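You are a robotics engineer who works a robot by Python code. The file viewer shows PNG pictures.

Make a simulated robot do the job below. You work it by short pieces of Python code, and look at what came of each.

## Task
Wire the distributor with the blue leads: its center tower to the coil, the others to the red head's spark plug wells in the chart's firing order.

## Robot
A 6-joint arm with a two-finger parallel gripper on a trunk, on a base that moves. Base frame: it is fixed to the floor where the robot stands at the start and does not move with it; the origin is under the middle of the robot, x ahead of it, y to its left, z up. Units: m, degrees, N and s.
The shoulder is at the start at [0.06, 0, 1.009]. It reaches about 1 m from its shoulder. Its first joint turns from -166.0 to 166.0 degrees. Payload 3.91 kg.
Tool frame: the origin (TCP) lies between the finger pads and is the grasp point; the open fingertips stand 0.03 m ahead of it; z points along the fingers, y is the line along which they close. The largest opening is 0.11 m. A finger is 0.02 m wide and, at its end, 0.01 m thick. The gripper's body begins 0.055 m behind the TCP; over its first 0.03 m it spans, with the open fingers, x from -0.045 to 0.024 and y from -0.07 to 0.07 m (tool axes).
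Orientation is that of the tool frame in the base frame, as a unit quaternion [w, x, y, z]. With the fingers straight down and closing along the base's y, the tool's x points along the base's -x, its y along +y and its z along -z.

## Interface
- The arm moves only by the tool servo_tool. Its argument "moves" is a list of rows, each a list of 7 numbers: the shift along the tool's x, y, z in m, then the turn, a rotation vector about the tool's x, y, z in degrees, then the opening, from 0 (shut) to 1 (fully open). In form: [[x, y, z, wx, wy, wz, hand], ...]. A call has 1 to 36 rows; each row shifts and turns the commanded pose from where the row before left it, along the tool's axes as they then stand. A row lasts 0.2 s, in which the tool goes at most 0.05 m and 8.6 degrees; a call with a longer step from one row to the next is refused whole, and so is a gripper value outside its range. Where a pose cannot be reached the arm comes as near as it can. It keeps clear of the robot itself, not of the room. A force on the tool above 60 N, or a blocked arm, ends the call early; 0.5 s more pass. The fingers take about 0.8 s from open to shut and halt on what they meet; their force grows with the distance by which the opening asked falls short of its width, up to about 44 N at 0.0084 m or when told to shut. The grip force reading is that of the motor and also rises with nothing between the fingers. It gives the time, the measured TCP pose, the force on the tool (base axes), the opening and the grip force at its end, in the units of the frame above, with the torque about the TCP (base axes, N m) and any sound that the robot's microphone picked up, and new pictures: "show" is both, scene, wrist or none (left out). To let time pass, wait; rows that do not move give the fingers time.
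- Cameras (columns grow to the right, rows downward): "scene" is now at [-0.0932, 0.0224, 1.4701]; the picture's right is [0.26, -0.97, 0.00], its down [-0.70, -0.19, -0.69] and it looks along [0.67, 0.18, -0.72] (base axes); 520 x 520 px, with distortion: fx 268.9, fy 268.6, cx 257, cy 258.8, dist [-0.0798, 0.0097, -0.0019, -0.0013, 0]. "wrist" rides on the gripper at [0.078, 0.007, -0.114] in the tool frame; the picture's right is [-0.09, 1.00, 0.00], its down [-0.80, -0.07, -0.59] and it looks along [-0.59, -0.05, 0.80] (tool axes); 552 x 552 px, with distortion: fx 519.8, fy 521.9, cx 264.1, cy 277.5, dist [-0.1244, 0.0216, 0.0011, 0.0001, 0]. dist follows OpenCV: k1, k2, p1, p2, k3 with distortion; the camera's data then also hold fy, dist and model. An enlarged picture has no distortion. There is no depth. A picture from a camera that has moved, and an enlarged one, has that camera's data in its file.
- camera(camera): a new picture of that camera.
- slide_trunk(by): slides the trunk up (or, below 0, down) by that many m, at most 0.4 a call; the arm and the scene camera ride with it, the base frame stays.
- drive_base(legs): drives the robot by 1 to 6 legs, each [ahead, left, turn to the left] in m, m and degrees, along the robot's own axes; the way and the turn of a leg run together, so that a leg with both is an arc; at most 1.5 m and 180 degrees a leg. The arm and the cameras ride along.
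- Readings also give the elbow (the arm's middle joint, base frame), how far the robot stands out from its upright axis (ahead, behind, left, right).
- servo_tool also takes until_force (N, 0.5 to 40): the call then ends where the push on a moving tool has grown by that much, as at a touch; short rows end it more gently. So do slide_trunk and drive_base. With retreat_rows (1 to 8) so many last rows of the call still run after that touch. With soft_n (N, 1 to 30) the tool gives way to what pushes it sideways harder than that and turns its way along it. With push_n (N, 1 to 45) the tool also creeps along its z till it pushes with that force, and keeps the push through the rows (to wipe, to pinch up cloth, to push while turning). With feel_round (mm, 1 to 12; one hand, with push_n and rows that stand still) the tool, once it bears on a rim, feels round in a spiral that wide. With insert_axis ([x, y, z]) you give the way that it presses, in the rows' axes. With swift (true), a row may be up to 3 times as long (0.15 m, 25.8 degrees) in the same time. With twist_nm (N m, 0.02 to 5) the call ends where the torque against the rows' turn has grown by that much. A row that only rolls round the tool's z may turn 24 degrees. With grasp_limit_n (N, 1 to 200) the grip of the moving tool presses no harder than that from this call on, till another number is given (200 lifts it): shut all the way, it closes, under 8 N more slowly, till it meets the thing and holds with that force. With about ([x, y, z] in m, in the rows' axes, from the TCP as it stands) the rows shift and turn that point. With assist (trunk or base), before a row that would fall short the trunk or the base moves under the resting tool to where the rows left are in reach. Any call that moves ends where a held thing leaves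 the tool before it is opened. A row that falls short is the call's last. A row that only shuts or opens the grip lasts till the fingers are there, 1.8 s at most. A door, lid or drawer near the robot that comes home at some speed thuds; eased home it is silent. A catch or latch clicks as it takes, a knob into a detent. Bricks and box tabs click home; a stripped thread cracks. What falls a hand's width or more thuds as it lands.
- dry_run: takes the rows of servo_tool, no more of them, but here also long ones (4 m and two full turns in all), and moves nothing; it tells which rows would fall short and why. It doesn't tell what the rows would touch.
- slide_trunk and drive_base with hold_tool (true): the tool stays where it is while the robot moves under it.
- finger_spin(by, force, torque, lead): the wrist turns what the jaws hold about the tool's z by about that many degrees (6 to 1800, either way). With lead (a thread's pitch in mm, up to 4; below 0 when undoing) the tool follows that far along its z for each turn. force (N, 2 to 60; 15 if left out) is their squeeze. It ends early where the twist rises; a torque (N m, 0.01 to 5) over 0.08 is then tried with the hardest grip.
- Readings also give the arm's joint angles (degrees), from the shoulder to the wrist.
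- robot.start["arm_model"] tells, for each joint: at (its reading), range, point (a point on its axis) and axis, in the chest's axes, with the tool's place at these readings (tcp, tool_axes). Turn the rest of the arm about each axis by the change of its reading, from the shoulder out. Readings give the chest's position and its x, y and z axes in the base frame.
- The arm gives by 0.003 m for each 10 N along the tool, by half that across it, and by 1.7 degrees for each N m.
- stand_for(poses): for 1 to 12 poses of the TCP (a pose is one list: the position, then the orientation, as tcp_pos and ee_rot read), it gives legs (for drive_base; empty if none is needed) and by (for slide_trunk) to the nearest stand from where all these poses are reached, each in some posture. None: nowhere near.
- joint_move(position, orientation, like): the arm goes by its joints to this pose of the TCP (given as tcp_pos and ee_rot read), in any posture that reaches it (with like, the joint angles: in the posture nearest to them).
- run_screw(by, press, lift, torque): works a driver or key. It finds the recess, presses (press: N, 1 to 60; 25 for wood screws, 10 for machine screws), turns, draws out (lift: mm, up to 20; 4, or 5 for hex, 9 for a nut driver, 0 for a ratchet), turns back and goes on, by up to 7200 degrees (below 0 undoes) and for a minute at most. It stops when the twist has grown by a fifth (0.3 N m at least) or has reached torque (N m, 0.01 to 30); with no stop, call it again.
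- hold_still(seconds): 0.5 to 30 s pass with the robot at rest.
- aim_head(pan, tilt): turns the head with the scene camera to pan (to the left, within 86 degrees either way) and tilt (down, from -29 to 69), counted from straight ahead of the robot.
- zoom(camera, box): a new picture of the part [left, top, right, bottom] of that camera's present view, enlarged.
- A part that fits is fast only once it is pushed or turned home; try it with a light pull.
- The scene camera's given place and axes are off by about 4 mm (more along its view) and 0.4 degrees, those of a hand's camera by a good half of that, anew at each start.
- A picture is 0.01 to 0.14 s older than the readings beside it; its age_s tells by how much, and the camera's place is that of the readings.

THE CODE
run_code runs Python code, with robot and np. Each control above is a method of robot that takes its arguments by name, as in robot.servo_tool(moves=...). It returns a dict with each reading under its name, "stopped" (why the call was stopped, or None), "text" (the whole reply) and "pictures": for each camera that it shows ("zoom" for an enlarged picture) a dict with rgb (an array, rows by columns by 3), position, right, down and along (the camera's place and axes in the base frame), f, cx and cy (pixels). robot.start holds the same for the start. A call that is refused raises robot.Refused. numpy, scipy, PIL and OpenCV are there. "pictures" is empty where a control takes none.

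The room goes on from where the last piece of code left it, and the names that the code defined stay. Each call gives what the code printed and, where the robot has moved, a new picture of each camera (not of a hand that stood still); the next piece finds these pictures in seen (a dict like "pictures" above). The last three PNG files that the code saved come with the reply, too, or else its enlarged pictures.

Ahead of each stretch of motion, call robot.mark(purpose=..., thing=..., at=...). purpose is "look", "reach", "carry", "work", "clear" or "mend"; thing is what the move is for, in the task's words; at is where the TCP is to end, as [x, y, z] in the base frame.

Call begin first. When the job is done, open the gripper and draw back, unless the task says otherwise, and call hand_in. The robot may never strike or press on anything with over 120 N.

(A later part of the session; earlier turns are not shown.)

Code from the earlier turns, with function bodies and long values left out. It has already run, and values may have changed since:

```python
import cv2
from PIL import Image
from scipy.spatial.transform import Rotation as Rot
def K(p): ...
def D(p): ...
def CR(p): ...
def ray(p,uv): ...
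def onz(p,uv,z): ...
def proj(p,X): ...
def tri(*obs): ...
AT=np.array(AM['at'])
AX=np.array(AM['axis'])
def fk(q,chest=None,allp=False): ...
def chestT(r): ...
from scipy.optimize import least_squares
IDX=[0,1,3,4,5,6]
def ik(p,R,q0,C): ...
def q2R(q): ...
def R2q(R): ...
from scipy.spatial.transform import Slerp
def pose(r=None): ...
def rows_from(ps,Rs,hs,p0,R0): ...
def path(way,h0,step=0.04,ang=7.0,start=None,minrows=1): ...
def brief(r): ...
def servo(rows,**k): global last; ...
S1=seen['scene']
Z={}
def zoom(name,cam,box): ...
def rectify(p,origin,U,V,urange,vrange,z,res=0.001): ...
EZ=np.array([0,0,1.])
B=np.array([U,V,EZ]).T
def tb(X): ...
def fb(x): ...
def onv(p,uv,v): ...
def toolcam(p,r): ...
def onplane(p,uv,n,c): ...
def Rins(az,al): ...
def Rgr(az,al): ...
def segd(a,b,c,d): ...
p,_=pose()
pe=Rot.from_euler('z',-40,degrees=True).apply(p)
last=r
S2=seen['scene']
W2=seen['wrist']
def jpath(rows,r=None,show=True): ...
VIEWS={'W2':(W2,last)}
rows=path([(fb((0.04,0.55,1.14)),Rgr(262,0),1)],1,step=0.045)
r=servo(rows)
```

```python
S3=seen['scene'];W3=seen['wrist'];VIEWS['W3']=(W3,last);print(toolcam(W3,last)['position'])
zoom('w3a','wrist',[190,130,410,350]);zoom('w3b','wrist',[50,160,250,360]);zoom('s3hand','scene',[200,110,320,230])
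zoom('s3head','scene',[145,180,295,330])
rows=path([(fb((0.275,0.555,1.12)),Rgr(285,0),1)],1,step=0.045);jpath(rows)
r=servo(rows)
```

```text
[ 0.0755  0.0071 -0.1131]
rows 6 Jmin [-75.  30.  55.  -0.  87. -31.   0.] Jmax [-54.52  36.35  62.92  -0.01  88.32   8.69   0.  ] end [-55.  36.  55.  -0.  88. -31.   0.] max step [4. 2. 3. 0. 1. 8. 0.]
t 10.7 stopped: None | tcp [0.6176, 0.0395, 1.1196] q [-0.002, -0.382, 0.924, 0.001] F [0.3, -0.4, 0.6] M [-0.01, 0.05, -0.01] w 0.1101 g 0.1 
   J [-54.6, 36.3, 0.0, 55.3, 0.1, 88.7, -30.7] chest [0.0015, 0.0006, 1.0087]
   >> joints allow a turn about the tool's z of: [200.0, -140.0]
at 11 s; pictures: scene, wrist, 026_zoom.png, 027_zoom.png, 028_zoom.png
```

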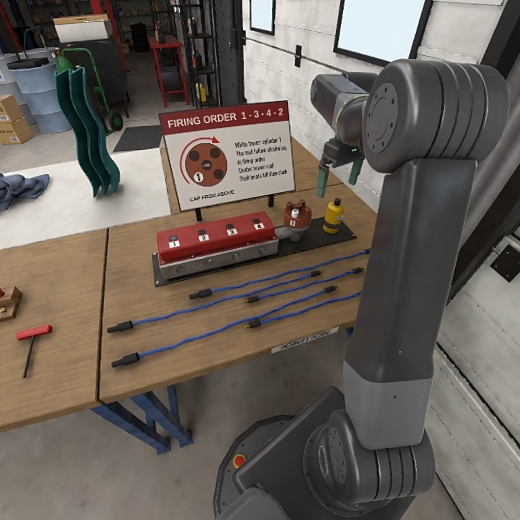

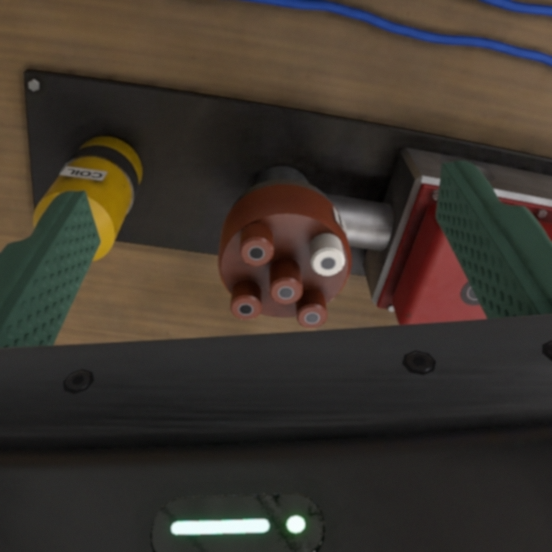

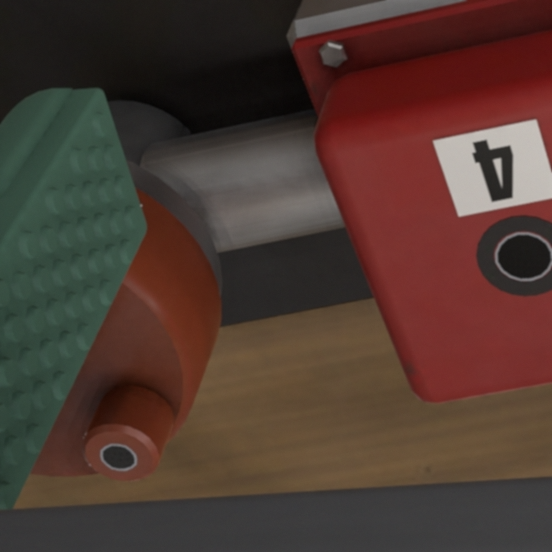

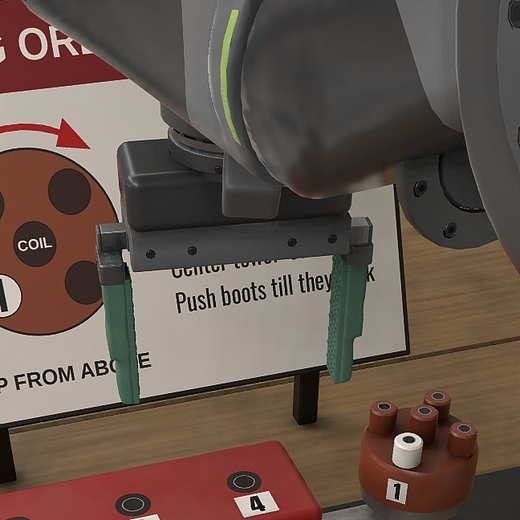

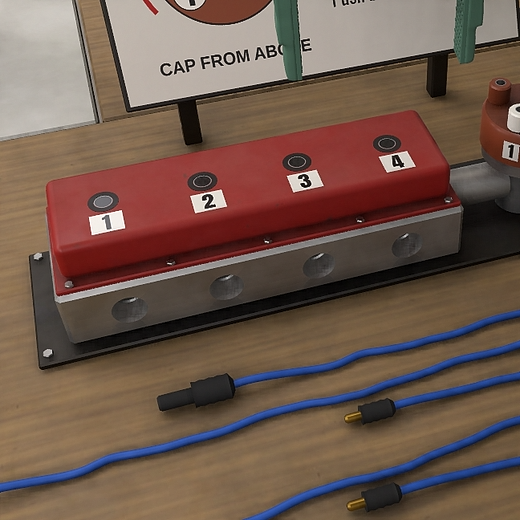

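```python
S4=seen['scene'];W4=seen['wrist'];VIEWS['W4']=(W4,last);print(toolcam(W4,last)['position'])
zoom('s4hand','scene',[285,135,375,225]);zoom('s4head','scene',[145,180,295,330])
zoom('w4a','wrist',[220,210,350,340]);zoom('w4b','wrist',[370,140,552,322]);zoom('w4c','wrist',[0,50,180,230])
```

```text
[ 0.0771  0.0062 -0.1134]
at 11 s; pictures: 033_zoom.png, 034_zoom.png, 035_zoom.png
```

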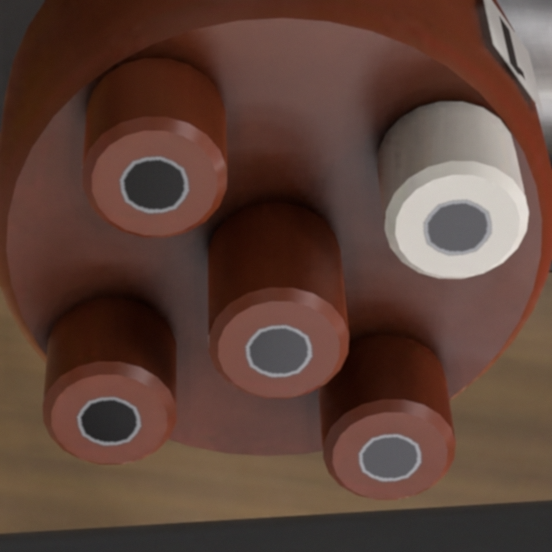

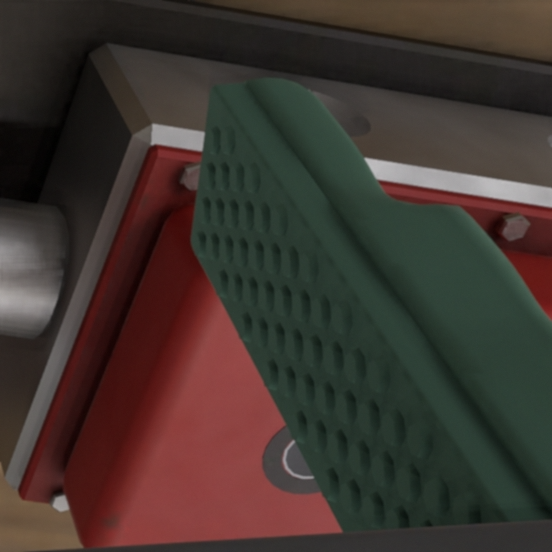

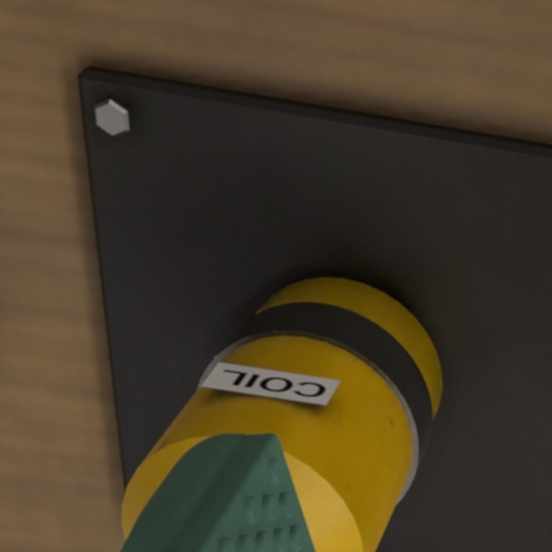

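View /workdir/runs/start0/025_zoom.png

```text
The path /workdir/runs/start0/025_zoom.png does not exist. Please provide a valid path.
```

```python
import os;print(os.getcwd(),sorted(os.listdir('.')))
def save(name,*ims,scale=1):
    h=max(i.shape[0] for i in ims);a=np.hstack([np.pad(i,((0,h-i.shape[0]),(0,0),(0,0))) for i in ims])
    if scale!=1:a=cv2.resize(a,None,fx=scale,fy=scale,interpolation=cv2.INTER_CUBIC)
    Image.fromarray(a).save(name+'.png')
save('a',Z['w3a']['rgb']);save('b',Z['s4hand']['rgb']);save('c',Z['s4head']['rgb'])
```

```text
/workdir/runs/start0 ['.link', '.mark', '.new', '.shown', 'now.json', 'pics', 'printed.txt', 'top.png']
at 11 s; pictures: a.png, b.png, c.png
```

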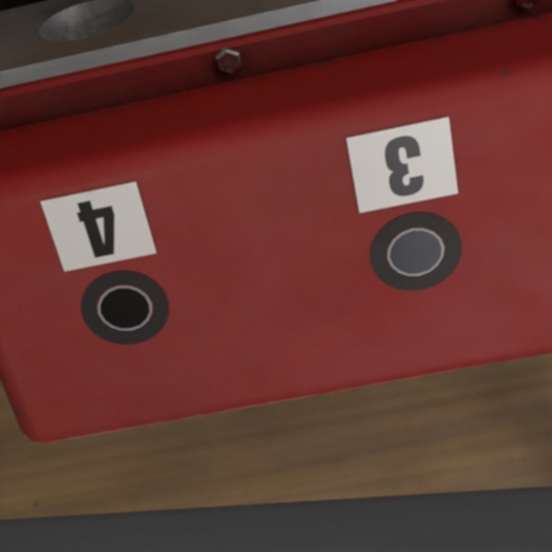

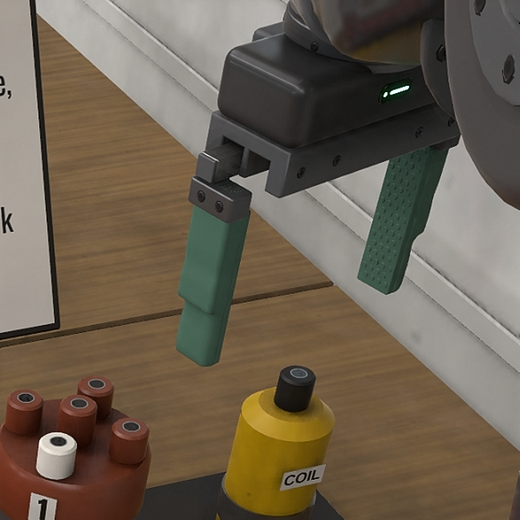

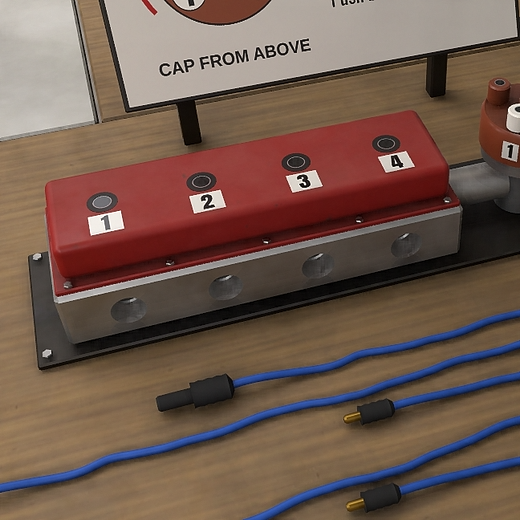

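```python
PCAM=np.array([0.0777,0.0073,-0.1138])
RCAM=Rot.from_matrix(np.array([CR(toolcam(p,r)) for p,r in VIEWS.values()])).mean().as_matrix();print(RCAM.T)
def raw(zp,par,uv):
    # pixel of an enlargement -> normalised camera coords
    return np.array([(uv[0]-zp['cx'])/zp['f'],(uv[1]-zp['cy'])/zp['f']])
def nrm(p,uv):
    return cv2.undistortPointsIter(np.array([[uv]],float),K(p),D(p),None,None,(cv2.TERM_CRITERIA_COUNT|cv2.TERM_CRITERIA_EPS,100,1e-10))[0,0]
# views: name -> (kind, position, R, reading)
VW={}
def addview(name,kind,p,r): VW[name]=(kind,np.array(p['position'],float),Rot.from_matrix(CR(p)).as_matrix(),r)
for n,(p,r) in VIEWS.items(): addview(n,'w',p,r)
addview('S1','s',S1,None);addview('S2','s',S2,VIEWS['W2'][1]);addview('S3','s',S3,VIEWS['W3'][1]);addview('S4','s',S4,VIEWS['W4'][1])
OBS=[]
def ob(view,p,sig=0.8,**pts):
    for k,uv in pts.items(): OBS.append((view,k,nrm(p,uv),max(sig/p['f'],0.0003)))
ob('S1',Z['cap'],t1=(216,203),t3=(161,109),t4=(323,86),t2=(384,177),tc=(273,123))
ob('S1',Z['dist'],coil=(385,173),boltR=(475,379),cornR=(492,391))
ob('S1',Z['head'],w1=(105,223),w2=(206,207),w3=(303,192),w4=(397,177),boltL=(47,372),b1=(66,302),b2=(169,285),b3=(269,268),b4=(365,253),b5=(456,237))
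ob('S2',Z['s2d'],t1=(148,183),t3=(114,138),t4=(186,125),t2=(221,168),tc=(169,144),coil=(392,114),boltR=(482,320),cornR=(499,333))
ob('S3',Z['s3head'],w1=(103,201),w2=(202,181),w3=(296,161),w4=(387,143),boltL=(48,352),b1=(69,283),b2=(170,261),b3=(267,240),b4=(359,219),b5=(448,199),Atip=(158,404),Ctip=(345,419),Etip=(348,508))
ob('S3',Z['s3hand'],t1=(408,440),t3=(384,406),t4=(437,396),t2=(463,429),tc=(425,411),w4=(244,482),w3=(133,504))
ob('S4',Z['s4hand'],t1=(58,441),t3=(26,398),t4=(96,384),t2=(131,427),tc=(79,404),coil=(298,373))
ob('S4',Z['s4head'],w1=(102,202),w2=(201,181),w3=(295,162),w4=(386,143),boltL=(47,353))
ob('W2',Z['w2a'],w1=(345,497),boltL=(193,92),b1=(213,290),b2=(126,494))
ob('W2',Z['w2b'],sig=2,Atip=(286,153))
ob('W2',W2,sig=1,Ctip=(147,322),Etip=(79,295))
ob('W3',Z['w3a'],w4=(125,307.5),w3=(416,251.5),b4=(228,61))
ob('W3',Z['w3b'],t3=(119,457),b5=(333,54))
ob('W3',W3,sig=.6,b3=(401,128),b2=(521,105))
ob('W4',Z['w4a'],t2=(155,184.5),t1=(458,227),tc=(279.5,351),t4=(110,420.5),t3=(390,457))
ob('W4',Z['w4b'],sig=1.5,b4=(514,228),b5=(193,179),w4=(308,460))
ob('W4',Z['w4c'],boltR=(113,118),cornR=(80,76))
FING=[((1,1),nrm(Z['fing'],(203,101))),((-1,1),nrm(Z['fing'],(184,246))),((1,-1),nrm(Z['w3b'],(104,91))),((-1,-1),nrm(Z['w3b'],(146,229)))]
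def ba(useF=True):
    names=sorted({o[1] for o in OBS});vn=list(VW)
    X0={}
    for n in names:
        A=np.zeros((3,3));b=np.zeros(3)
        for v,k,x,s in OBS:
            if k==n:
                d=VW[v][2]@np.r_[x,1];d/=np.linalg.norm(d);M=np.eye(3)-np.outer(d,d);A+=M;b+=M@VW[v][1]
        X0[n]=np.linalg.solve(A,b)
    x0=np.r_[np.zeros(12+6*len(vn)+3),np.concatenate([X0[n] for n in names])];o3=12+6*len(vn)+3
    def f(x,rep=False):
        res=[x[0:3]/0.0025,x[3:6]/np.radians(.25),x[6:9]/np.array([.004,.004,.007]),x[9:12]/np.radians(.4)];cams={}
        for i,v in enumerate(vn):
            k,p,R,_=VW[v];m=x[0:6] if k=='w' else x[6:12];e=x[12+6*i:18+6*i]
            cams[v]=(p+R@m[:3]+e[:3],Rot.from_rotvec(e[3:]).as_matrix()@R@Rot.from_rotvec(m[3:]).as_matrix())
            res+=[e[:3]/(0.003 if v=='S1' else 0.001),e[3:]/np.radians(.2 if v=='S1' else .1)]
        P={n:x[o3+3*i:o3+3*i+3] for i,n in enumerate(names)};rr=[]
        for v,k,u,s in OBS:
            c=(P[k]-cams[v][0])@cams[v][1];res.append((c[:2]/c[2]-u)/s);rr.append((v,k,np.linalg.norm(res[-1])))
        fg=x[o3-3:o3];res.append(fg/np.array([.001,.0006,.0015]))
        pc=PCAM+RCAM@x[:3];Rc=RCAM@Rot.from_rotvec(x[3:6]).as_matrix()
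        if useF:
          for (sx,sy),u in FING:
            c=(np.array([sx*(.0097+fg[0]),sy*(.0555+fg[1]),.03+fg[2]])-pc)@Rc;res.append((c[:2]/c[2]-u)/0.002);rr.append(('F',(sx,sy),np.linalg.norm(res[-1])))
        w=np.array([P[k] for k in('w1','w2','w3','w4')]);res.append((w[:,2]-w[:,2].mean())/.0003);res.append((np.diff(w,2,axis=0)/.0003).ravel())
        t=np.array([P[k] for k in('t1','t2','t3','t4')]);res.append((t[:,2]-t[:,2].mean())/.0002);res.append((t.mean(0)-P['tc'])[:2]/.0002)
        b=np.array([P[k] for k in('b1','b2','b3','b4','b5')]);res.append((b[:,2]-b[:,2].mean())/.0004);res.append([(P['boltL'][2]-P['boltR'][2])/.0004])
        if rep: return P,cams,rr,pc,Rc,fg
        return np.concatenate(res)
    s=least_squares(f,x0,loss='soft_l1',f_scale=2,x_scale=0.001)
    P,cams,rr,pc,Rc,fg=f(s.x,True)
    print('cost',s.cost,'wrist mount',s.x[:3],np.degrees(s.x[3:6]),'scene',s.x[6:9],np.degrees(s.x[9:12]),'finger',fg,'cam in tool',pc)
    print('big',[(a,b,round(c,1)) for a,b,c in rr if c>2.5])
    return P,cams,s.x[:6],s.x[6:12]
for uf in (False,True):
    PTS,CAMS,MW,MS=ba(uf)
    for k,v in PTS.items(): print(k,tb(v),end='; ')
    print()
```

```text
[[-0.0878  0.9961  0.0001]
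 [-0.8007 -0.0705 -0.5949]
 [-0.5926 -0.0523  0.8038]]
cost 29.21068412991677 wrist mount [ 0.0003 -0.0008 -0.0004] [ 0.3857 -0.0583  0.0148] scene [ 0.0027 -0.0015  0.0028] [-0.0755  0.2643 -0.1264] finger [ 0.  0. -0.] cam in tool [ 0.0785  0.0077 -0.1136]
big [('W2', 'Etip', np.float64(3.9)), ('W4', 'w4', np.float64(3.0))]
Atip [-0.1685  0.5268  0.8236]; Ctip [-0.02    0.4629  0.8207]; Etip [-0.0407  0.3842  0.8165]; b1 [-0.2191  0.6249  0.8921]; b2 [-0.1314  0.6251  0.8921]; b3 [-0.0433  0.6253  0.892 ]; b4 [0.045  0.625  0.8922]; b5 [0.1329 0.6254 0.8919]; boltL [-0.2547  0.6147  0.8239]; boltR [0.4486 0.6154 0.824 ]; coil [0.39   0.6836 0.9495]; cornR [0.4589 0.6079 0.8172]; t1 [0.2146 0.6573 0.9557]; t2 [0.2615 0.6575 0.9556]; t3 [0.2145 0.704  0.9556]; t4 [0.2612 0.7041 0.9555]; tc [0.238  0.6807 0.9618]; w1 [-0.1763  0.6802  0.9281]; w2 [-0.0876  0.6806  0.9281]; w3 [0.001  0.6809 0.9281]; w4 [0.0898 0.6812 0.9281]; 
cost 30.19845182969315 wrist mount [-0.0002  0.0012 -0.0007] [ 0.3776 -0.0023 -0.039 ] scene [ 0.0035 -0.0029  0.0035] [-0.0249  0.2246 -0.1694] finger [-0.0003  0.      0.0006] cam in tool [ 0.0772  0.007  -0.1151]
big [('W2', 'Etip', np.float64(4.0)), ('W4', 'w4', np.float64(3.0))]
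Atip [-0.1675  0.5274  0.8258]; Ctip [-0.0193  0.4638  0.8229]; Etip [-0.0399  0.3852  0.8186]; b1 [-0.2182  0.6252  0.8941]; b2 [-0.1306  0.6256  0.8942]; b3 [-0.0427  0.626   0.894 ]; b4 [0.0454 0.6257 0.8942]; b5 [0.1332 0.6263 0.8939]; boltL [-0.2536  0.6151  0.826 ]; boltR [0.4485 0.6167 0.8262]; coil [0.3898 0.6846 0.9515]; cornR [0.4587 0.6092 0.8194]; t1 [0.2148 0.6583 0.9576]; t2 [0.2616 0.6585 0.9575]; t3 [0.2146 0.7049 0.9575]; t4 [0.2612 0.7051 0.9574]; tc [0.2381 0.6817 0.9637]; w1 [-0.1755  0.6806  0.9301]; w2 [-0.087   0.681   0.9301]; w3 [0.0015 0.6815 0.9301]; w4 [0.0902 0.6819 0.93  ];
at 11 s; pictures: none, as the robot has not moved
```

```python
def corr(p,kind):
    m=MW if kind=='w' else MS;R=Rot.from_matrix(CR(p)).as_matrix();q=dict(p)
    q['position']=np.array(p['position'])+R@m[:3];R=R@Rot.from_rotvec(m[3:]).as_matrix()
    q['right'],q['down'],q['along']=R.T;return q
def asview(p,v):
    q=dict(p);q['position']=CAMS[v][0];q['right'],q['down'],q['along']=CAMS[v][1].T;return q
ZT=0.813
lr=asview(Z['lr'],'S1');lm=asview(Z['lm'],'S1')
for n,p,uv in [('A tip',lr,(447,171)),('A sh',lr,(431,173)),('A back',lr,(383,182)),('B tip',lr,(131,274)),('B sh',lr,(111,277)),('B back',lr,(60,287)),('C tip',lr,(361,269)),('C sh',lr,(343,272)),('C back',lr,(293,283)),('D tip',lr,(198,354)),('D sh',lr,(178,358)),('D back',lr,(125,372)),('C l tip',lm,(341,234)),('C l sh',lm,(367,230)),('C l back',lm,(422,218)),('E tip',lm,(327,362)),('E sh',lm,(356,358)),('E back',lm,(414,343))]:
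    print(n,tb(onz(p,uv,ZT+.0095)))
AL=48
TIP=np.array([0,0,0.03])
def tcp_for(tip,R): return np.array(tip)-R@TIP
Rg=Rgr(0,AL)
hov=tcp_for(fb((0.452,0.527,ZT+0.075)),Rg);print(tb(hov))
rows=path([(fb((0.37,0.53,1.03)),Rgr(325,22),.65),(hov,Rg,0.36)],1,step=0.045);jpath(rows)
print(robot.dry_run(moves=rows)['text'])
```

```text
A tip [0.4849 0.5289 0.8225]
A sh [0.474  0.5298 0.8225]
A back [0.4403 0.53   0.8225]
B tip [0.2557 0.4955 0.8225]
B sh [0.2433 0.4963 0.8225]
B back [0.2112 0.4964 0.8225]
C tip [0.3901 0.4641 0.8225]
C sh [0.3785 0.4646 0.8225]
C back [0.3456 0.464  0.8225]
D tip [0.2686 0.4271 0.8225]
D sh [0.2565 0.4272 0.8225]
D back [0.2237 0.4253 0.8225]
C l tip [-0.0199  0.4649  0.8225]
C l sh [-0.0057  0.464   0.8225]
C l back [0.0249 0.4646 0.8225]
E tip [-0.0416  0.3851  0.8225]
E sh [-0.0271  0.3837  0.8225]
E back [0.0032 0.385  0.8225]
[0.4297 0.527  0.9081]
rows 13 Jmin [-54.  38.  56. -72.  47. -70.   0.] Jmax [-48.86  52.13  87.58  -2.75  88.97 -37.31   0.  ] end [-49.  52.  88. -72.  47. -56.   0.] max step [ 1.  2.  4. 12.  6.  6.  0.]
every row is in reach
at 11 s; pictures: scene, wrist
```

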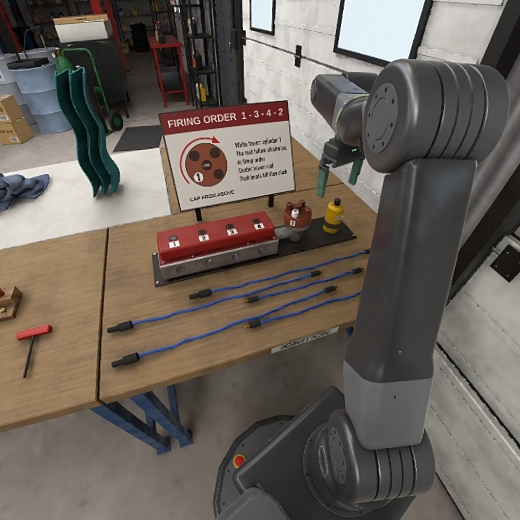

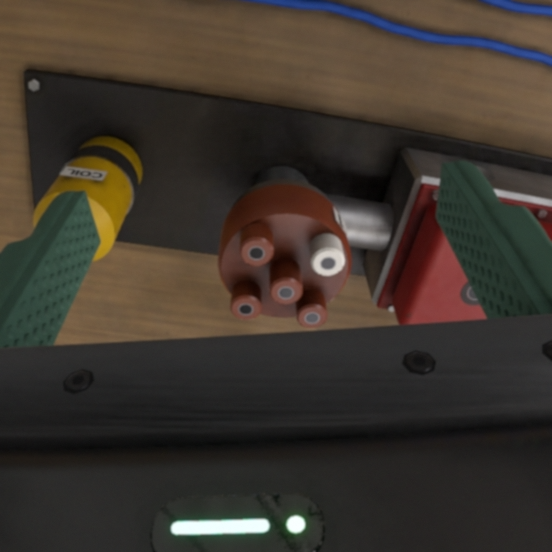

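```python
BOXES={'table':((-0.9,0.31,0.7),(0.64,1.3,ZT)),'head':((-0.235,0.618,ZT),(0.15,0.745,0.931)),'chart':((-0.16,0.88,ZT),(0.32,0.98,1.25)),'door':((0.70,-0.5,0),(0.9,1.5,2))}
CYLS={'dist':((0.238,0.682),0.05,0.965),'coil':((0.39,0.685),0.03,0.953)}
def envd(X):
    X=np.atleast_2d(X)@B;out={}
    for k,(a,b) in BOXES.items():
        out[k]=np.linalg.norm(np.maximum(np.maximum(np.array(a)-X,X-np.array(b)),0),axis=1)
    for k,(c,rr,h) in CYLS.items():
        out[k]=np.hypot(np.maximum(np.linalg.norm(X[:,:2]-c,axis=1)-rr,0),np.maximum(X[:,2]-h,0))
    return out
def grid(a,b,n=4): return np.array(np.meshgrid(*[np.linspace(x,y,n) for x,y in zip(a,b)])).reshape(3,-1).T
GB=np.vstack([grid((-0.045,-0.07,-0.085),(0.024,0.07,-0.055),5),grid((-0.045,-0.06,-0.125),(0.03,0.06,-0.085),5)]);GC=grid((0.055,-0.02,-0.145),(0.1,0.035,-0.095))
def clear(Q,r=None):
    C=chestT(r or last);best={}
    for x in Q:
        q=np.zeros(7);q[IDX]=x[:6];T,p=fk(q,C,True);s=np.linspace(0,1,8)[:,None]
        a4=(fk(q,C,True)[1][5]-p[4]);ax5=np.cross(T[:3,2],a4)
        # forearm end = foot of wrist centre on axis 4
        Tq=np.eye(3)
        for i in (0,1,3): Tq=Tq@Rot.from_rotvec(AX[i]*np.radians(q[i]-AT[i])).as_matrix()
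        d4=C[:3,:3]@Tq@AX[4];fe=p[4]+d4*((p[5]-p[4])@d4);side=(fe-p[5])/np.linalg.norm(fe-p[5])
        parts={'upper':(p[1]+(p[3]-p[1])*s,.065),'fore':(p[4]+(fe-p[4])*s,.05),'wrist':(p[5]+(fe-p[5])*s,.05),'flange':(p[5]+(T[:3,3]-T[:3,2]*.13-p[5])*s,.045),'body':(GB@T[:3,:3].T+T[:3,3],0),'cam':(GC@T[:3,:3].T+T[:3,3],0)}
        for n,(X,rad) in parts.items():
            for k,d in envd(X).items():
                best[n,k]=min(best.get((n,k),9),d.min()-rad)
    print('clearance',[(a,b,round(float(d),3)) for (a,b),d in sorted(best.items(),key=lambda t:t[1])[:5]])
Q=jpath(rows);clear(Q)
clear(jpath(path([(tcp_for(fb((0.462,0.53,ZT+0.009)),Rg),Rg,.36)],.36),show=False)[-1:])
r=servo(rows)
```

```text
rows 13 Jmin [-54.  38.  56. -72.  47. -70.   0.] Jmax [-48.86  52.13  87.58  -2.75  88.97 -37.31   0.  ] end [-49.  52.  88. -72.  47. -56.   0.] max step [ 1.  2.  4. 12.  6.  6.  0.]
clearance [('body', 'coil', 0.055), ('body', 'dist', 0.068), ('wrist', 'dist', 0.087), ('flange', 'dist', 0.088), ('fore', 'dist', 0.091)]
clearance [('body', 'table', 0.032), ('body', 'coil', 0.056), ('wrist', 'dist', 0.062), ('flange', 'dist', 0.067), ('flange', 'table', 0.07)]
t 14.0 stopped: None | tcp [0.6704, -0.1096, 0.9066] q [0.202, 0.793, -0.456, 0.351] F [0.2, -0.5, 0.5] M [-0.02, 0.0, -0.01] w 0.0391 g 0.0 
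   J [-48.8, 52.1, 0.0, 87.8, -72.2, 46.3, -55.6] chest [0.0017, 0.0004, 1.0087]
   >> joints allow a turn about the tool's z of: [220.0, -110.0]
at 14 s; pictures: scene, wrist
```

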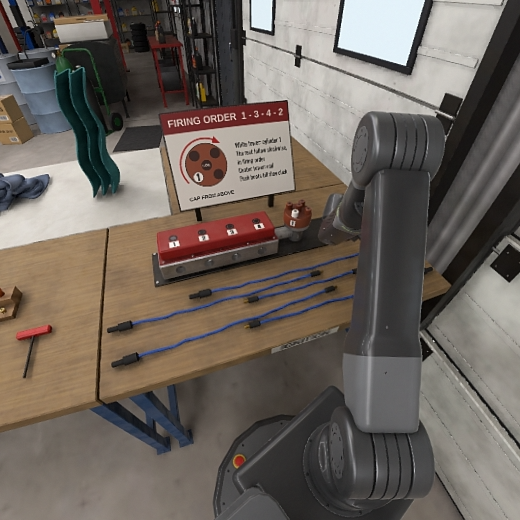

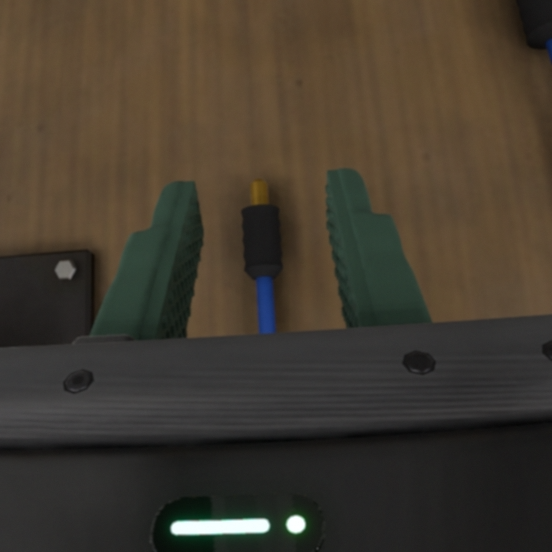

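```python
W5=seen['wrist'];VIEWS['W5']=(W5,last);addview('W5','w',W5,last);print(toolcam(W5,last)['position'])
zoom('w5a','wrist',[172,150,352,330]);zoom('w5b','wrist',[20,220,120,320])
```

```text
[ 0.0761  0.0057 -0.1143]
at 14 s; pictures: 040_zoom.png, 041_zoom.png
```

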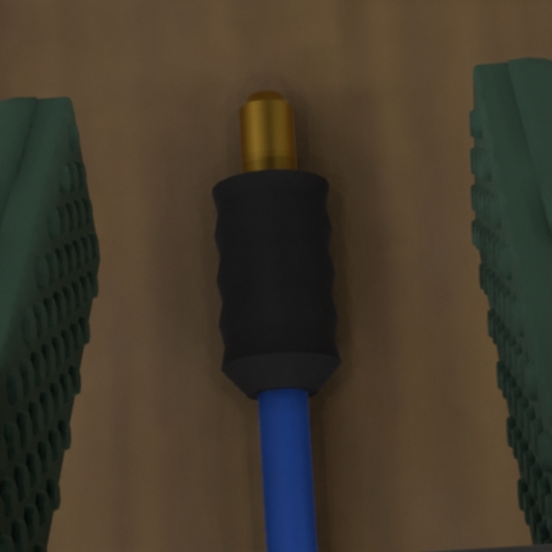

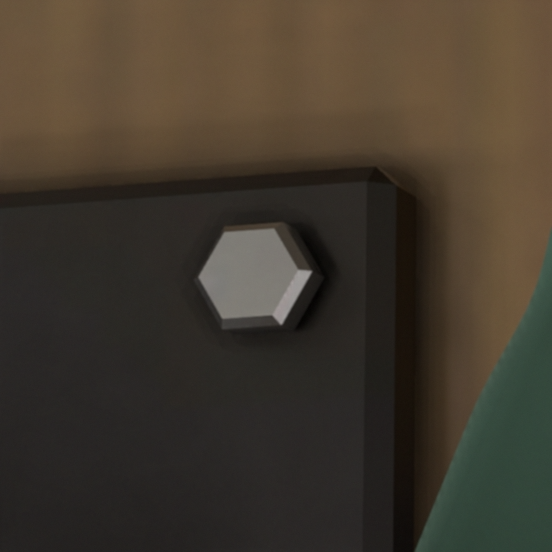

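```python
ob('W5',Z['w5b'],sig=2,boltR=(248,273))
ob('W5',Z['w5a'],sig=2,Apin=(266,101));ob('S1',Z['lr'],sig=1,Apin=(446,171))
PTS,CAMS,MW,MS=ba()
for k in('boltR','cornR','Apin','tc','t4','w4','Ctip','Atip'): print(k,tb(PTS[k]))
for v in CAMS: print(v,CAMS[v][0]-corr(dict(position=VW[v][1],right=VW[v][2][:,0],down=VW[v][2][:,1],along=VW[v][2][:,2]),VW[v][0])['position'])
c=asview(Z['w5a'],'W5')
for z in (0.821,0.823,0.825):
    P=[tb(onz(c,uv,z)) for uv in [(213,190),(329,187),(222,368),(341,360),(249,396),(318,393),(239,110),(294,108),(266,97)]]
    print(z,'shoulder',(P[0]+P[1])/2,np.linalg.norm(P[0]-P[1]),'back',(P[2]+P[3])/2,np.linalg.norm(P[2]-P[3]),'end',(P[4]+P[5])/2,'pin',(P[6]+P[7])/2,np.linalg.norm(P[6]-P[7]),'tip',P[8])
c=asview(Z['w5b'],'W5')
a=tb(onz(c,(393,300),PTS['cornR'][2]));print(a,onv(c,(415,300),a[1]),tb(onz(c,(368,181),PTS['cornR'][2])))
print(tb(last['tcp_pos']),tb(np.array(last['tcp_pos'])+pose()[1]@TIP))
```

```text
cost 32.585574144996514 wrist mount [-0.0003  0.0011 -0.0005] [ 0.259   0.0272 -0.1364] scene [ 0.0044 -0.0025  0.0045] [ 0.0653  0.1594 -0.2521] finger [-0.0003 -0.0002  0.0001] cam in tool [ 0.0772  0.007  -0.1149]
big [('W2', 'Etip', np.float64(4.1)), ('W4', 'w4', np.float64(3.1))]
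boltR [0.4489 0.6189 0.8263]
cornR [0.4591 0.6114 0.8196]
Apin [0.4838 0.5311 0.8229]
tc [0.2381 0.683  0.964 ]
t4 [0.2612 0.7066 0.9578]
w4 [0.0902 0.683  0.9303]
Ctip [-0.0188  0.4646  0.8235]
Atip [-0.167   0.528   0.8261]
W2 [0.0001 0.0004 0.0003]
W3 [ 0.0002 -0.     -0.0002]
W4 [ 0.0003  0.0001 -0.0001]
S1 [-0.0001 -0.0005 -0.0004]
S2 [-0.0001  0.0001  0.    ]
S3 [ 0.0001 -0.0002  0.0002]
S4 [ 0.0002 -0.     -0.0001]
W5 [-0.001  -0.0003 -0.    ]
0.821 shoulder [0.4709 0.5312 0.821 ] 0.016984469427535683 back [0.4446 0.5311 0.821 ] 0.017037936237431668 end [0.4401 0.531  0.821 ] pin [0.4832 0.5313 0.821 ] 0.00814219486329516 tip [0.4851 0.5313 0.821 ]
0.823 shoulder [0.4702 0.5311 0.823 ] 0.0168294244790611 back [0.4441 0.531  0.823 ] 0.016882403210196576 end [0.4397 0.5309 0.823 ] pin [0.4824 0.5312 0.823 ] 0.008067867773571465 tip [0.4843 0.5311 0.823 ]
0.825 shoulder [0.4695 0.531  0.825 ] 0.016674379530586394 back [0.4437 0.5308 0.825 ] 0.016726870182961262 end [0.4393 0.5308 0.825 ] pin [0.4816 0.5311 0.825 ] 0.007993540683847772 tip [0.4835 0.531  0.825 ]
[0.4474 0.6093 0.8196] [0.4484 0.6093 0.8148] [0.4581 0.6117 0.8196]
[0.4301 0.5258 0.9066] [0.4523 0.5259 0.8864]
at 14 s; pictures: none, as the robot has not moved
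```

```python
def handpose(p):
    R=Rot.from_matrix(CR(p)).as_matrix()@RCAM.T;return np.array(p['position'])-R@PCAM,R
def tipof(P,R): return P+R@TIP
def est(pic=None):
    P,R=handpose(pic or seen['wrist']);P2,R2=pose();print('tip by cam',tb(tipof(P,R)),'by reading',tb(tipof(P2,R2)),'rot diff',Rot.from_matrix(R.T@R2).as_rotvec(degrees=True).round(2));return P,R
P,R=est(W5);P=P+np.array([-0.001,-0.0003,0])
Rg=Rgr(0,AL);g=fb((0.459,0.5311,0.8262))
rows=path([(tcp_for(g+EZ*0.02,Rg),Rg,.3),(tcp_for(g,Rg),Rg,.3)],.36,step=0.025,start=(P,R))
r=servo(rows,show='wrist');W6=r['pictures']['wrist'];P,R=est(W6)
dn=list(R.T@(-EZ*0.001))
r=servo([dn+[0,0,0,.3]]*8,until_force=2.5,show='wrist');W7=r['pictures']['wrist'];est(W7)
zoom('w7','wrist',[172,130,352,310])
```

```text
tip by cam [0.4511 0.5277 0.8857] by reading [0.4523 0.5259 0.8864] rot diff [-0.11 -0.09  0.02]
t 15.0 stopped: None | tcp [0.6785, -0.1131, 0.8477] q [0.204, 0.79, -0.459, 0.351] F [1.3, -0.4, 1.7] M [-0.05, 0.0, 0.07] w 0.0331 g 0.0 
   J [-47.7, 58.9, 0.0, 86.4, -77.8, 44.5, -48.5] chest [0.0019, 0.0004, 1.0088]
   >> joints allow a turn about the tool's z of: [220.0, -120.0]
tip by cam [0.4602 0.5319 0.8268] by reading [0.4595 0.5309 0.8276] rot diff [0.02 0.02 0.  ]
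t 16.0 stopped: stopped in row 3: the force on the tool changed by as much as was asked; the commanded pose now lies on the row's line, as far along as the tool got | tcp [0.6783, -0.1132, 0.8478] q [0.205, 0.79, -0.46, 0.35] F [0.9, 0.3, 0.6] M [-0.01, 0.0, -0.03] w 0.0333 g 0.0 
   J [-47.7, 58.8, 0.0, 86.4, -77.7, 44.5, -48.7] chest [0.0018, 0.0004, 1.0087]
   >> joints allow a turn about the tool's z of: [220.0, -120.0]
   >> stopped in row 3: the force on the tool changed by as much as was asked; the commanded pose now lies on the row's line, as far along as the tool got
tip by cam [0.4602 0.5317 0.8268] by reading [0.4594 0.5306 0.8277] rot diff [-0.15  0.04  0.08]
at 16 s; pictures: scene, wrist, 044_zoom.png
```

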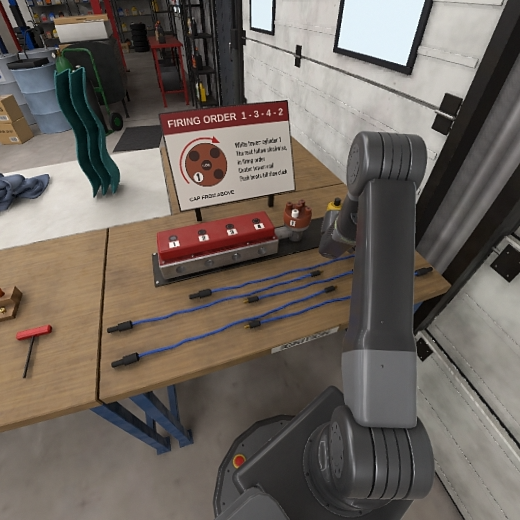

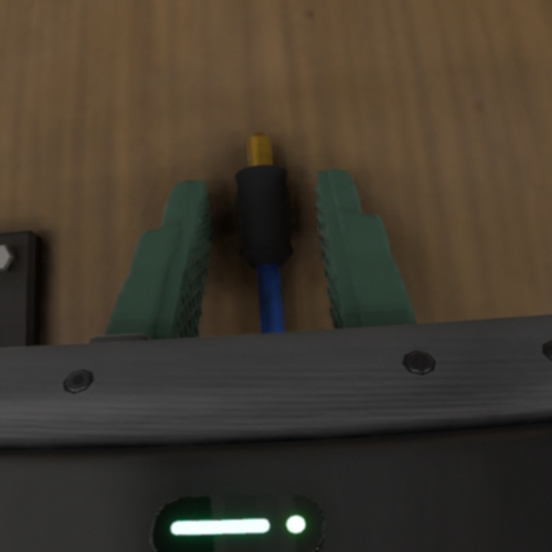

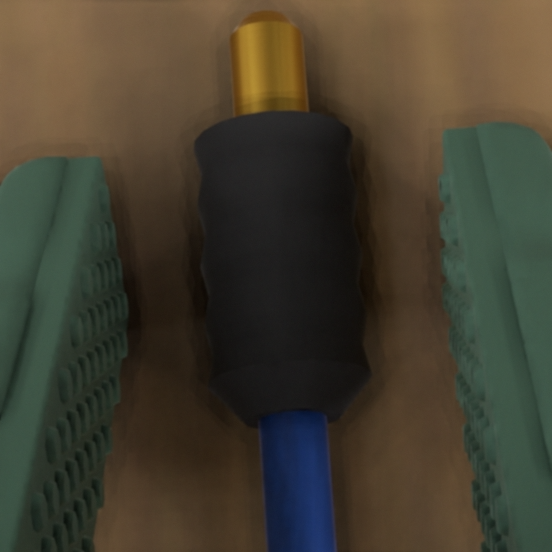

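```python
def gray(a): return cv2.cvtColor(a,cv2.COLOR_RGB2GRAY).astype(np.float32)
def hp(a,s1=0.8,s2=6): return cv2.GaussianBlur(a,(0,0),s1)-cv2.GaussianBlur(a,(0,0),s2)
def match_plane(pa,pb,pts,z0,rep=True):
    ga,gb=hp(gray(pa['rgb'])),hp(gray(pb['rgb']))
    n=np.array([nrm(pb,p) for p in pts]);d=np.c_[n,np.ones(len(n))]@CR(pb).T;o=np.array(pb['position'])
    vb=gb[pts[:,1].astype(int),pts[:,0].astype(int)]
    def sc(x):
        X=o+d*((x[0]-o[2])/d[:,2:3]);c=X.mean(0);X=(X-c)@Rot.from_euler('z',x[3]*10).as_matrix()+c+np.array([x[1],x[2],0])
        uv=proj(pa,X).astype(np.float32);va=cv2.remap(ga,uv[:,0:1],uv[:,1:2],cv2.INTER_CUBIC)[:,0]
        return -np.corrcoef(va,vb)[0,1]
    from scipy.optimize import minimize
    out=[]
    for z in z0:
        x0=np.array([z,0,0,0.]);s=minimize(sc,x0,method='Nelder-Mead',options=dict(initial_simplex=np.vstack([x0,x0+np.diag([.002,.0007,.0007,.0002])]),xatol=2e-5,fatol=1e-5));out.append((round(s.fun,4),s.x))
    return out
yy,xx=np.mgrid[8:160:2,10:500:2];pts=np.c_[xx.ravel(),yy.ravel()].astype(float);pts=pts[~((abs(pts[:,0]-260)<40)&(pts[:,1]>110))]
for o in match_plane(corr(W5,'w'),corr(W7,'w'),pts,(0.812,0.816,0.82)): print('table',o)
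yy,xx=np.mgrid[128:275:1,228:300:1];pts=np.c_[xx.ravel(),yy.ravel()].astype(float)
for o in match_plane(corr(W5,'w'),corr(W7,'w'),pts,(0.82,0.824,0.828)): print('boot',o)
zoom('w7b','wrist',[0,200,100,300]);zoom('s7','scene',[290,170,380,260])
```

```text
table (np.float64(-0.6719), array([ 0.817 ,  0.0001,  0.0006, -0.    ]))
table (np.float64(-0.6719), array([ 0.8169,  0.0001,  0.0006, -0.0001]))
table (np.float64(-0.672), array([0.817 , 0.0002, 0.0006, 0.    ]))
boot (np.float64(-0.7351), array([ 0.8314, -0.0002,  0.0007, -0.0006]))
boot (np.float64(-0.7351), array([ 0.8312, -0.0002,  0.0007, -0.0006]))
boot (np.float64(-0.7343), array([ 0.8301, -0.0002,  0.0008, -0.0002]))
at 16 s; pictures: 046_zoom.png, 047_zoom.png
```

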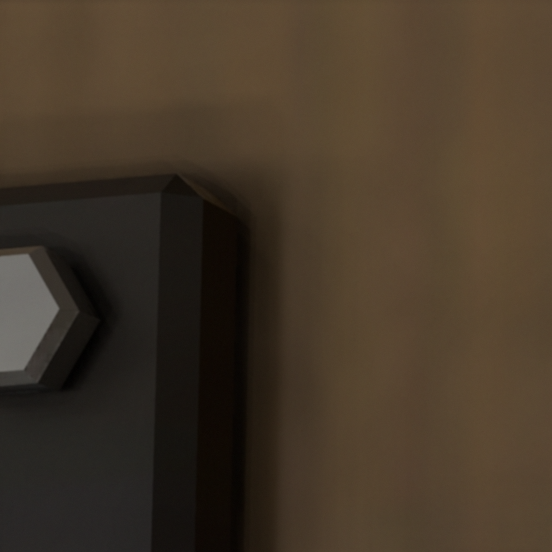

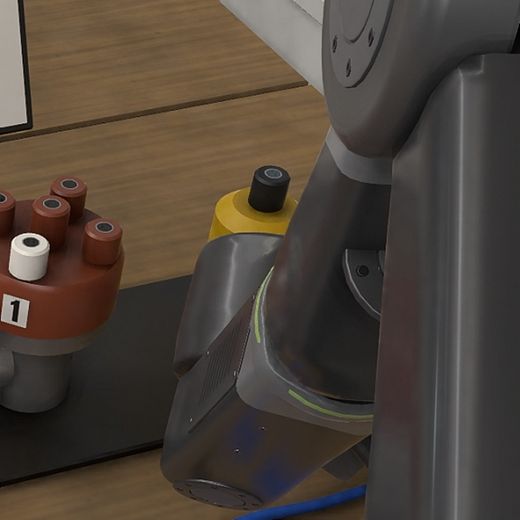

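```python
r=servo([[0,0,0,0,0,0,0]],show='wrist');W8=r['pictures']['wrist'];est(W8)
zoom('w8','wrist',[172,120,352,300])
```

```text
t 16.7 stopped: None | tcp [0.6785, -0.1132, 0.8479] q [0.205, 0.791, -0.459, 0.35] F [-0.5, 0.0, -0.2] M [0.03, -0.01, 0.04] w 0.0144 g 43.9 
   J [-47.7, 58.9, 0.0, 86.3, -77.5, 44.5, -48.9] chest [0.0018, 0.0004, 1.0087]
   >> mean force: [-0.55, 0.28, 0.95]
   >> joints allow a turn about the tool's z of: [220.0, -120.0]
tip by cam [0.4595 0.5313 0.8275] by reading [0.4595 0.5308 0.8278] rot diff [-0.08  0.06  0.05]
at 17 s; pictures: scene, wrist, 049_zoom.png
```

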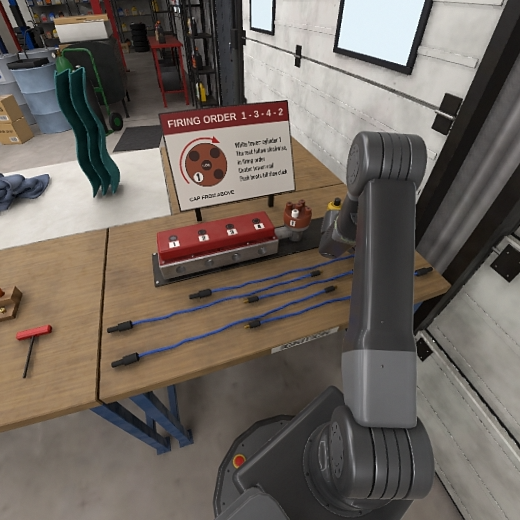

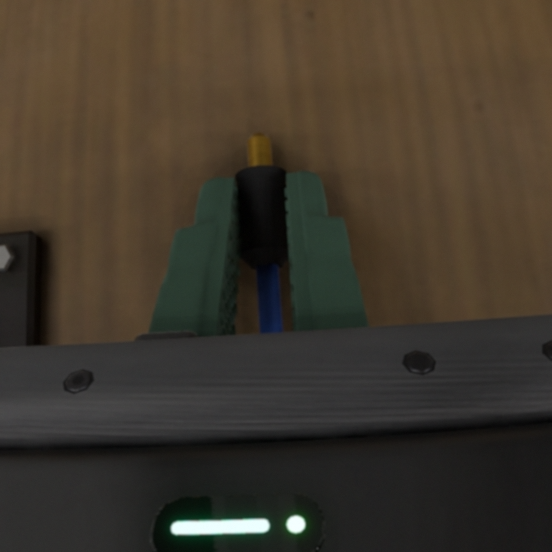

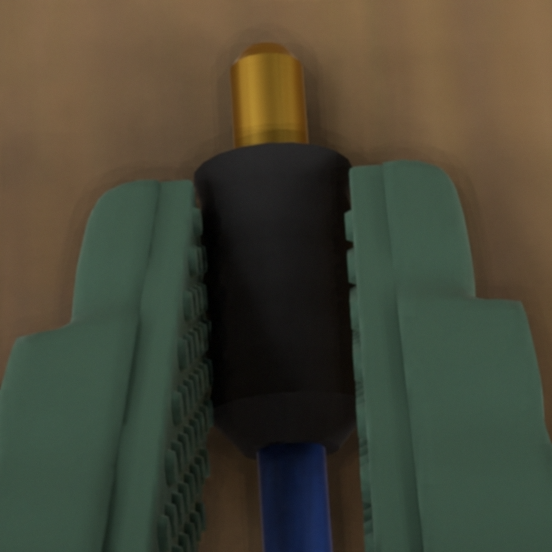

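```python
ZT=0.8185
def camtool(p):
    q=dict(p);q['position']=PCAM+RCAM@MW[:3];R=RCAM@Rot.from_rotvec(MW[3:]).as_matrix();q['right'],q['down'],q['along']=R.T;return q
def lrmid(p,a,b,dia):
    # centre of a round section from its two silhouette points and its diameter
    o,d1=ray(p,a);_,d2=ray(p,b);ang=np.arccos(d1@d2);m=(d1+d2)/np.linalg.norm(d1+d2);return o+m*dia/2/np.sin(ang/2)
ct=camtool(Z['w8'])
for dia in (0.016,0.0165,0.017): print(dia,lrmid(ct,(194,178),(354,172),dia))
P,R=est(W8);Rg=R
Ri=Rins(-75,AL)
def Rmid(Ra,Rb,f): return Slerp([0,1],Rot.from_matrix([Ra,Rb]))(f).as_matrix()
t4=PTS['t4'];hov=t4+EZ*0.052
way=[(tcp_for(fb((0.44,0.535,0.885)),Rmid(Rg,Ri,.08)),Rmid(Rg,Ri,.08),0),(tcp_for(fb((0.35,0.59,1.01)),Rmid(Rg,Ri,.6)),Rmid(Rg,Ri,.6),0),(tcp_for(hov,Ri),Ri,0)]
rows=path(way,0,step=0.03,start=(P,R));Q=jpath(rows);clear(Q)
robot.mark(purpose='carry',thing='pin boot of the lead for cylinder 4, to the back-right tower',at=[float(x) for x in tcp_for(t4+EZ*0.011,Ri)])
```

```text
0.016 [0.0095 0.0001 0.0299]
0.0165 [ 0.0074 -0.0001  0.0345]
0.017 [ 0.0053 -0.0003  0.039 ]
tip by cam [0.4595 0.5313 0.8275] by reading [0.4595 0.5308 0.8278] rot diff [-0.08  0.06  0.05]
rows 17 Jmin [-51.  39.  62. -69.  44. -71.   0.] Jmax [-48.82  55.05  85.85  32.84  59.19 -51.91   0.  ] end [-51.  43.  62.  33.  44. -52.   0.] max step [ 1.  3.  3. 10.  3.  5.  0.]
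clearance [('body', 'coil', 0.046), ('body', 'dist', 0.061), ('body', 'table', 0.069), ('wrist', 'dist', 0.071), ('flange', 'dist', 0.075)]
at 17 s; pictures: none, as the robot has not moved
```

```python
r=servo(rows,show='both');W9=r['pictures']['wrist'];S9=r['pictures']['scene'];est(W9)
zoom('w9','wrist',[152,0,372,220]);uv=proj(corr(S9,'s'),t4+EZ*0.02);print(uv)
zoom('s9','scene',[int(uv[0]-43),int(uv[1]-43),int(uv[0]+44),int(uv[1]+44)])
```

```text
t 20.6 stopped: None | tcp [0.7271, 0.1131, 1.0309] q [0.333, -0.357, 0.862, 0.136] F [-0.8, 0.5, -0.2] M [-0.03, 0.0, 0.08] w 0.0144 g 44.0 
   J [-51.1, 42.8, 0.0, 61.8, 33.1, 43.5, -52.2] chest [0.0017, 0.0007, 1.0087]
   >> joints allow a turn about the tool's z of: [220.0, -120.0]
tip by cam [0.2614 0.707  1.0096] by reading [0.2605 0.7057 1.0087] rot diff [-0.   -0.06  0.02]
[302.9686 195.6834]
at 21 s; pictures: scene, wrist, 052_zoom.png, 053_zoom.png
```

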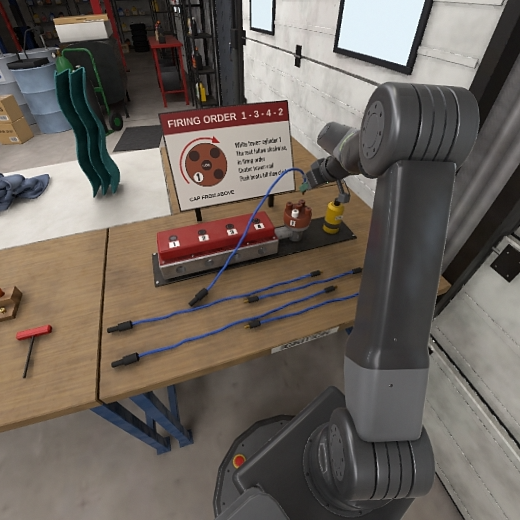

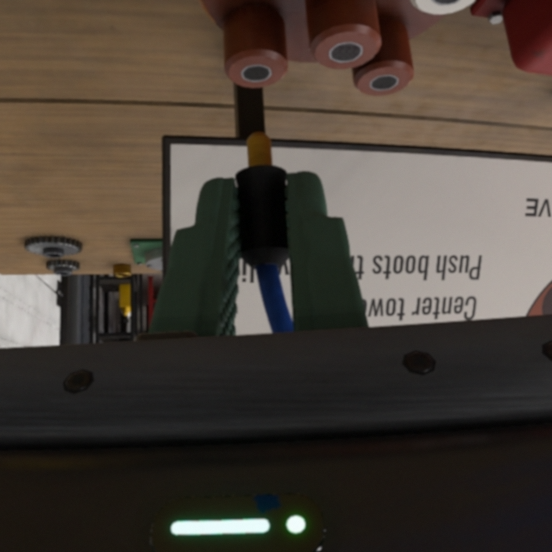

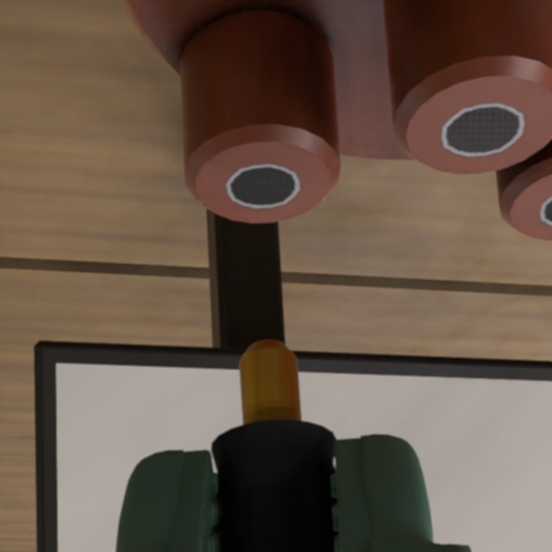

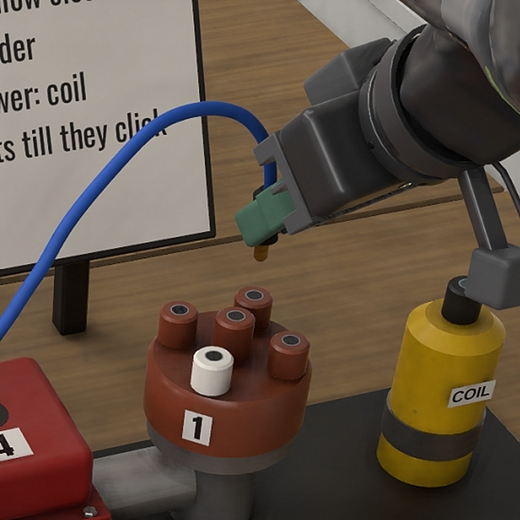

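```python
def crop(p,c,h=40,k=6,marks=()):
    x,y=int(round(c[0])),int(round(c[1]));a=np.pad(p['rgb'],((h,h),(h,h),(0,0)))[y:y+2*h,x:x+2*h]
    a=cv2.resize(a,None,fx=k,fy=k,interpolation=cv2.INTER_CUBIC).copy()
    for m in marks:
        q=(np.array(m)-[x-h,y-h]+.5)*k-.5;cv2.drawMarker(a,(int(round(q[0])),int(round(q[1]))),(0,255,0),cv2.MARKER_CROSS,12,1)
    return a
def ring(p,c,rad,thr=None):
    """fit an ellipse to the bright ring round a socket"""
    g=cv2.GaussianBlur(p['rgb'].astype(np.float32).min(axis=2),(0,0),0.6);c=np.array(c,float)
    for it in range(3):
        pts=[]
        for a in np.linspace(0,2*np.pi,48,endpoint=False):
            s=np.linspace(0.55,1.45,60);xy=c+np.outer(s,[rad[0]*np.cos(a),rad[1]*np.sin(a)])
            v=cv2.remap(g,xy[:,0:1].astype(np.float32),xy[:,1:2].astype(np.float32),cv2.INTER_CUBIC)[:,0]
            w=np.clip(v-(v.max()-0.3*(v.max()-np.median(v))),0,None);pts.append((xy*w[:,None]).sum(0)/w.sum())
        e=cv2.fitEllipse(np.array(pts,np.float32));c=np.array(e[0])
    return c,e
hw,e=ring(Z['w9'],(263,186),(35,21));print(e)
hs,e=ring(Z['s9'],(253,295.5),(8,5));print(e)
tw=(268.5,347);ts=(260.3,260)
save('a',crop(Z['s9'],(257,275),45,6,[hs,ts]),crop(Z['w9'],(265,270),135,2,[hw,tw]))
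def rel(zw,zs,hw,hs,tw,ts):
    cw,cs=corr(zw,'w'),corr(zs,'s');H,e1=tri((cw,hw),(cs,hs));T,e2=tri((cw,tw),(cs,ts))
    P,R=handpose(zw);print('hole',tb(H),e1,'tip',tb(T),e2,'hole-tip (bench)',tb(H-T),'tip in tool',R.T@(T-P));return H,T
H,T=rel(Z['w9'],Z['s9'],hw,hs,tw,ts);print(tb(t4))
```

```text
((262.6921081542969, 185.8384246826172), (41.02686309814453, 69.45482635498047), 86.91323852539062)
((253.89971923828125, 294.7196350097656), (9.602046966552734, 16.893798828125), 94.97460174560547)
hole [0.2611 0.7072 0.9594] [0.0015, 0.0015] tip [0.2614 0.706  0.9839] [0.0022, 0.0022] hole-tip (bench) [-0.0003  0.0012 -0.0245] tip in tool [0.0176 0.0005 0.0486]
[0.2612 0.7066 0.9578]
at 21 s; pictures: a.png
```

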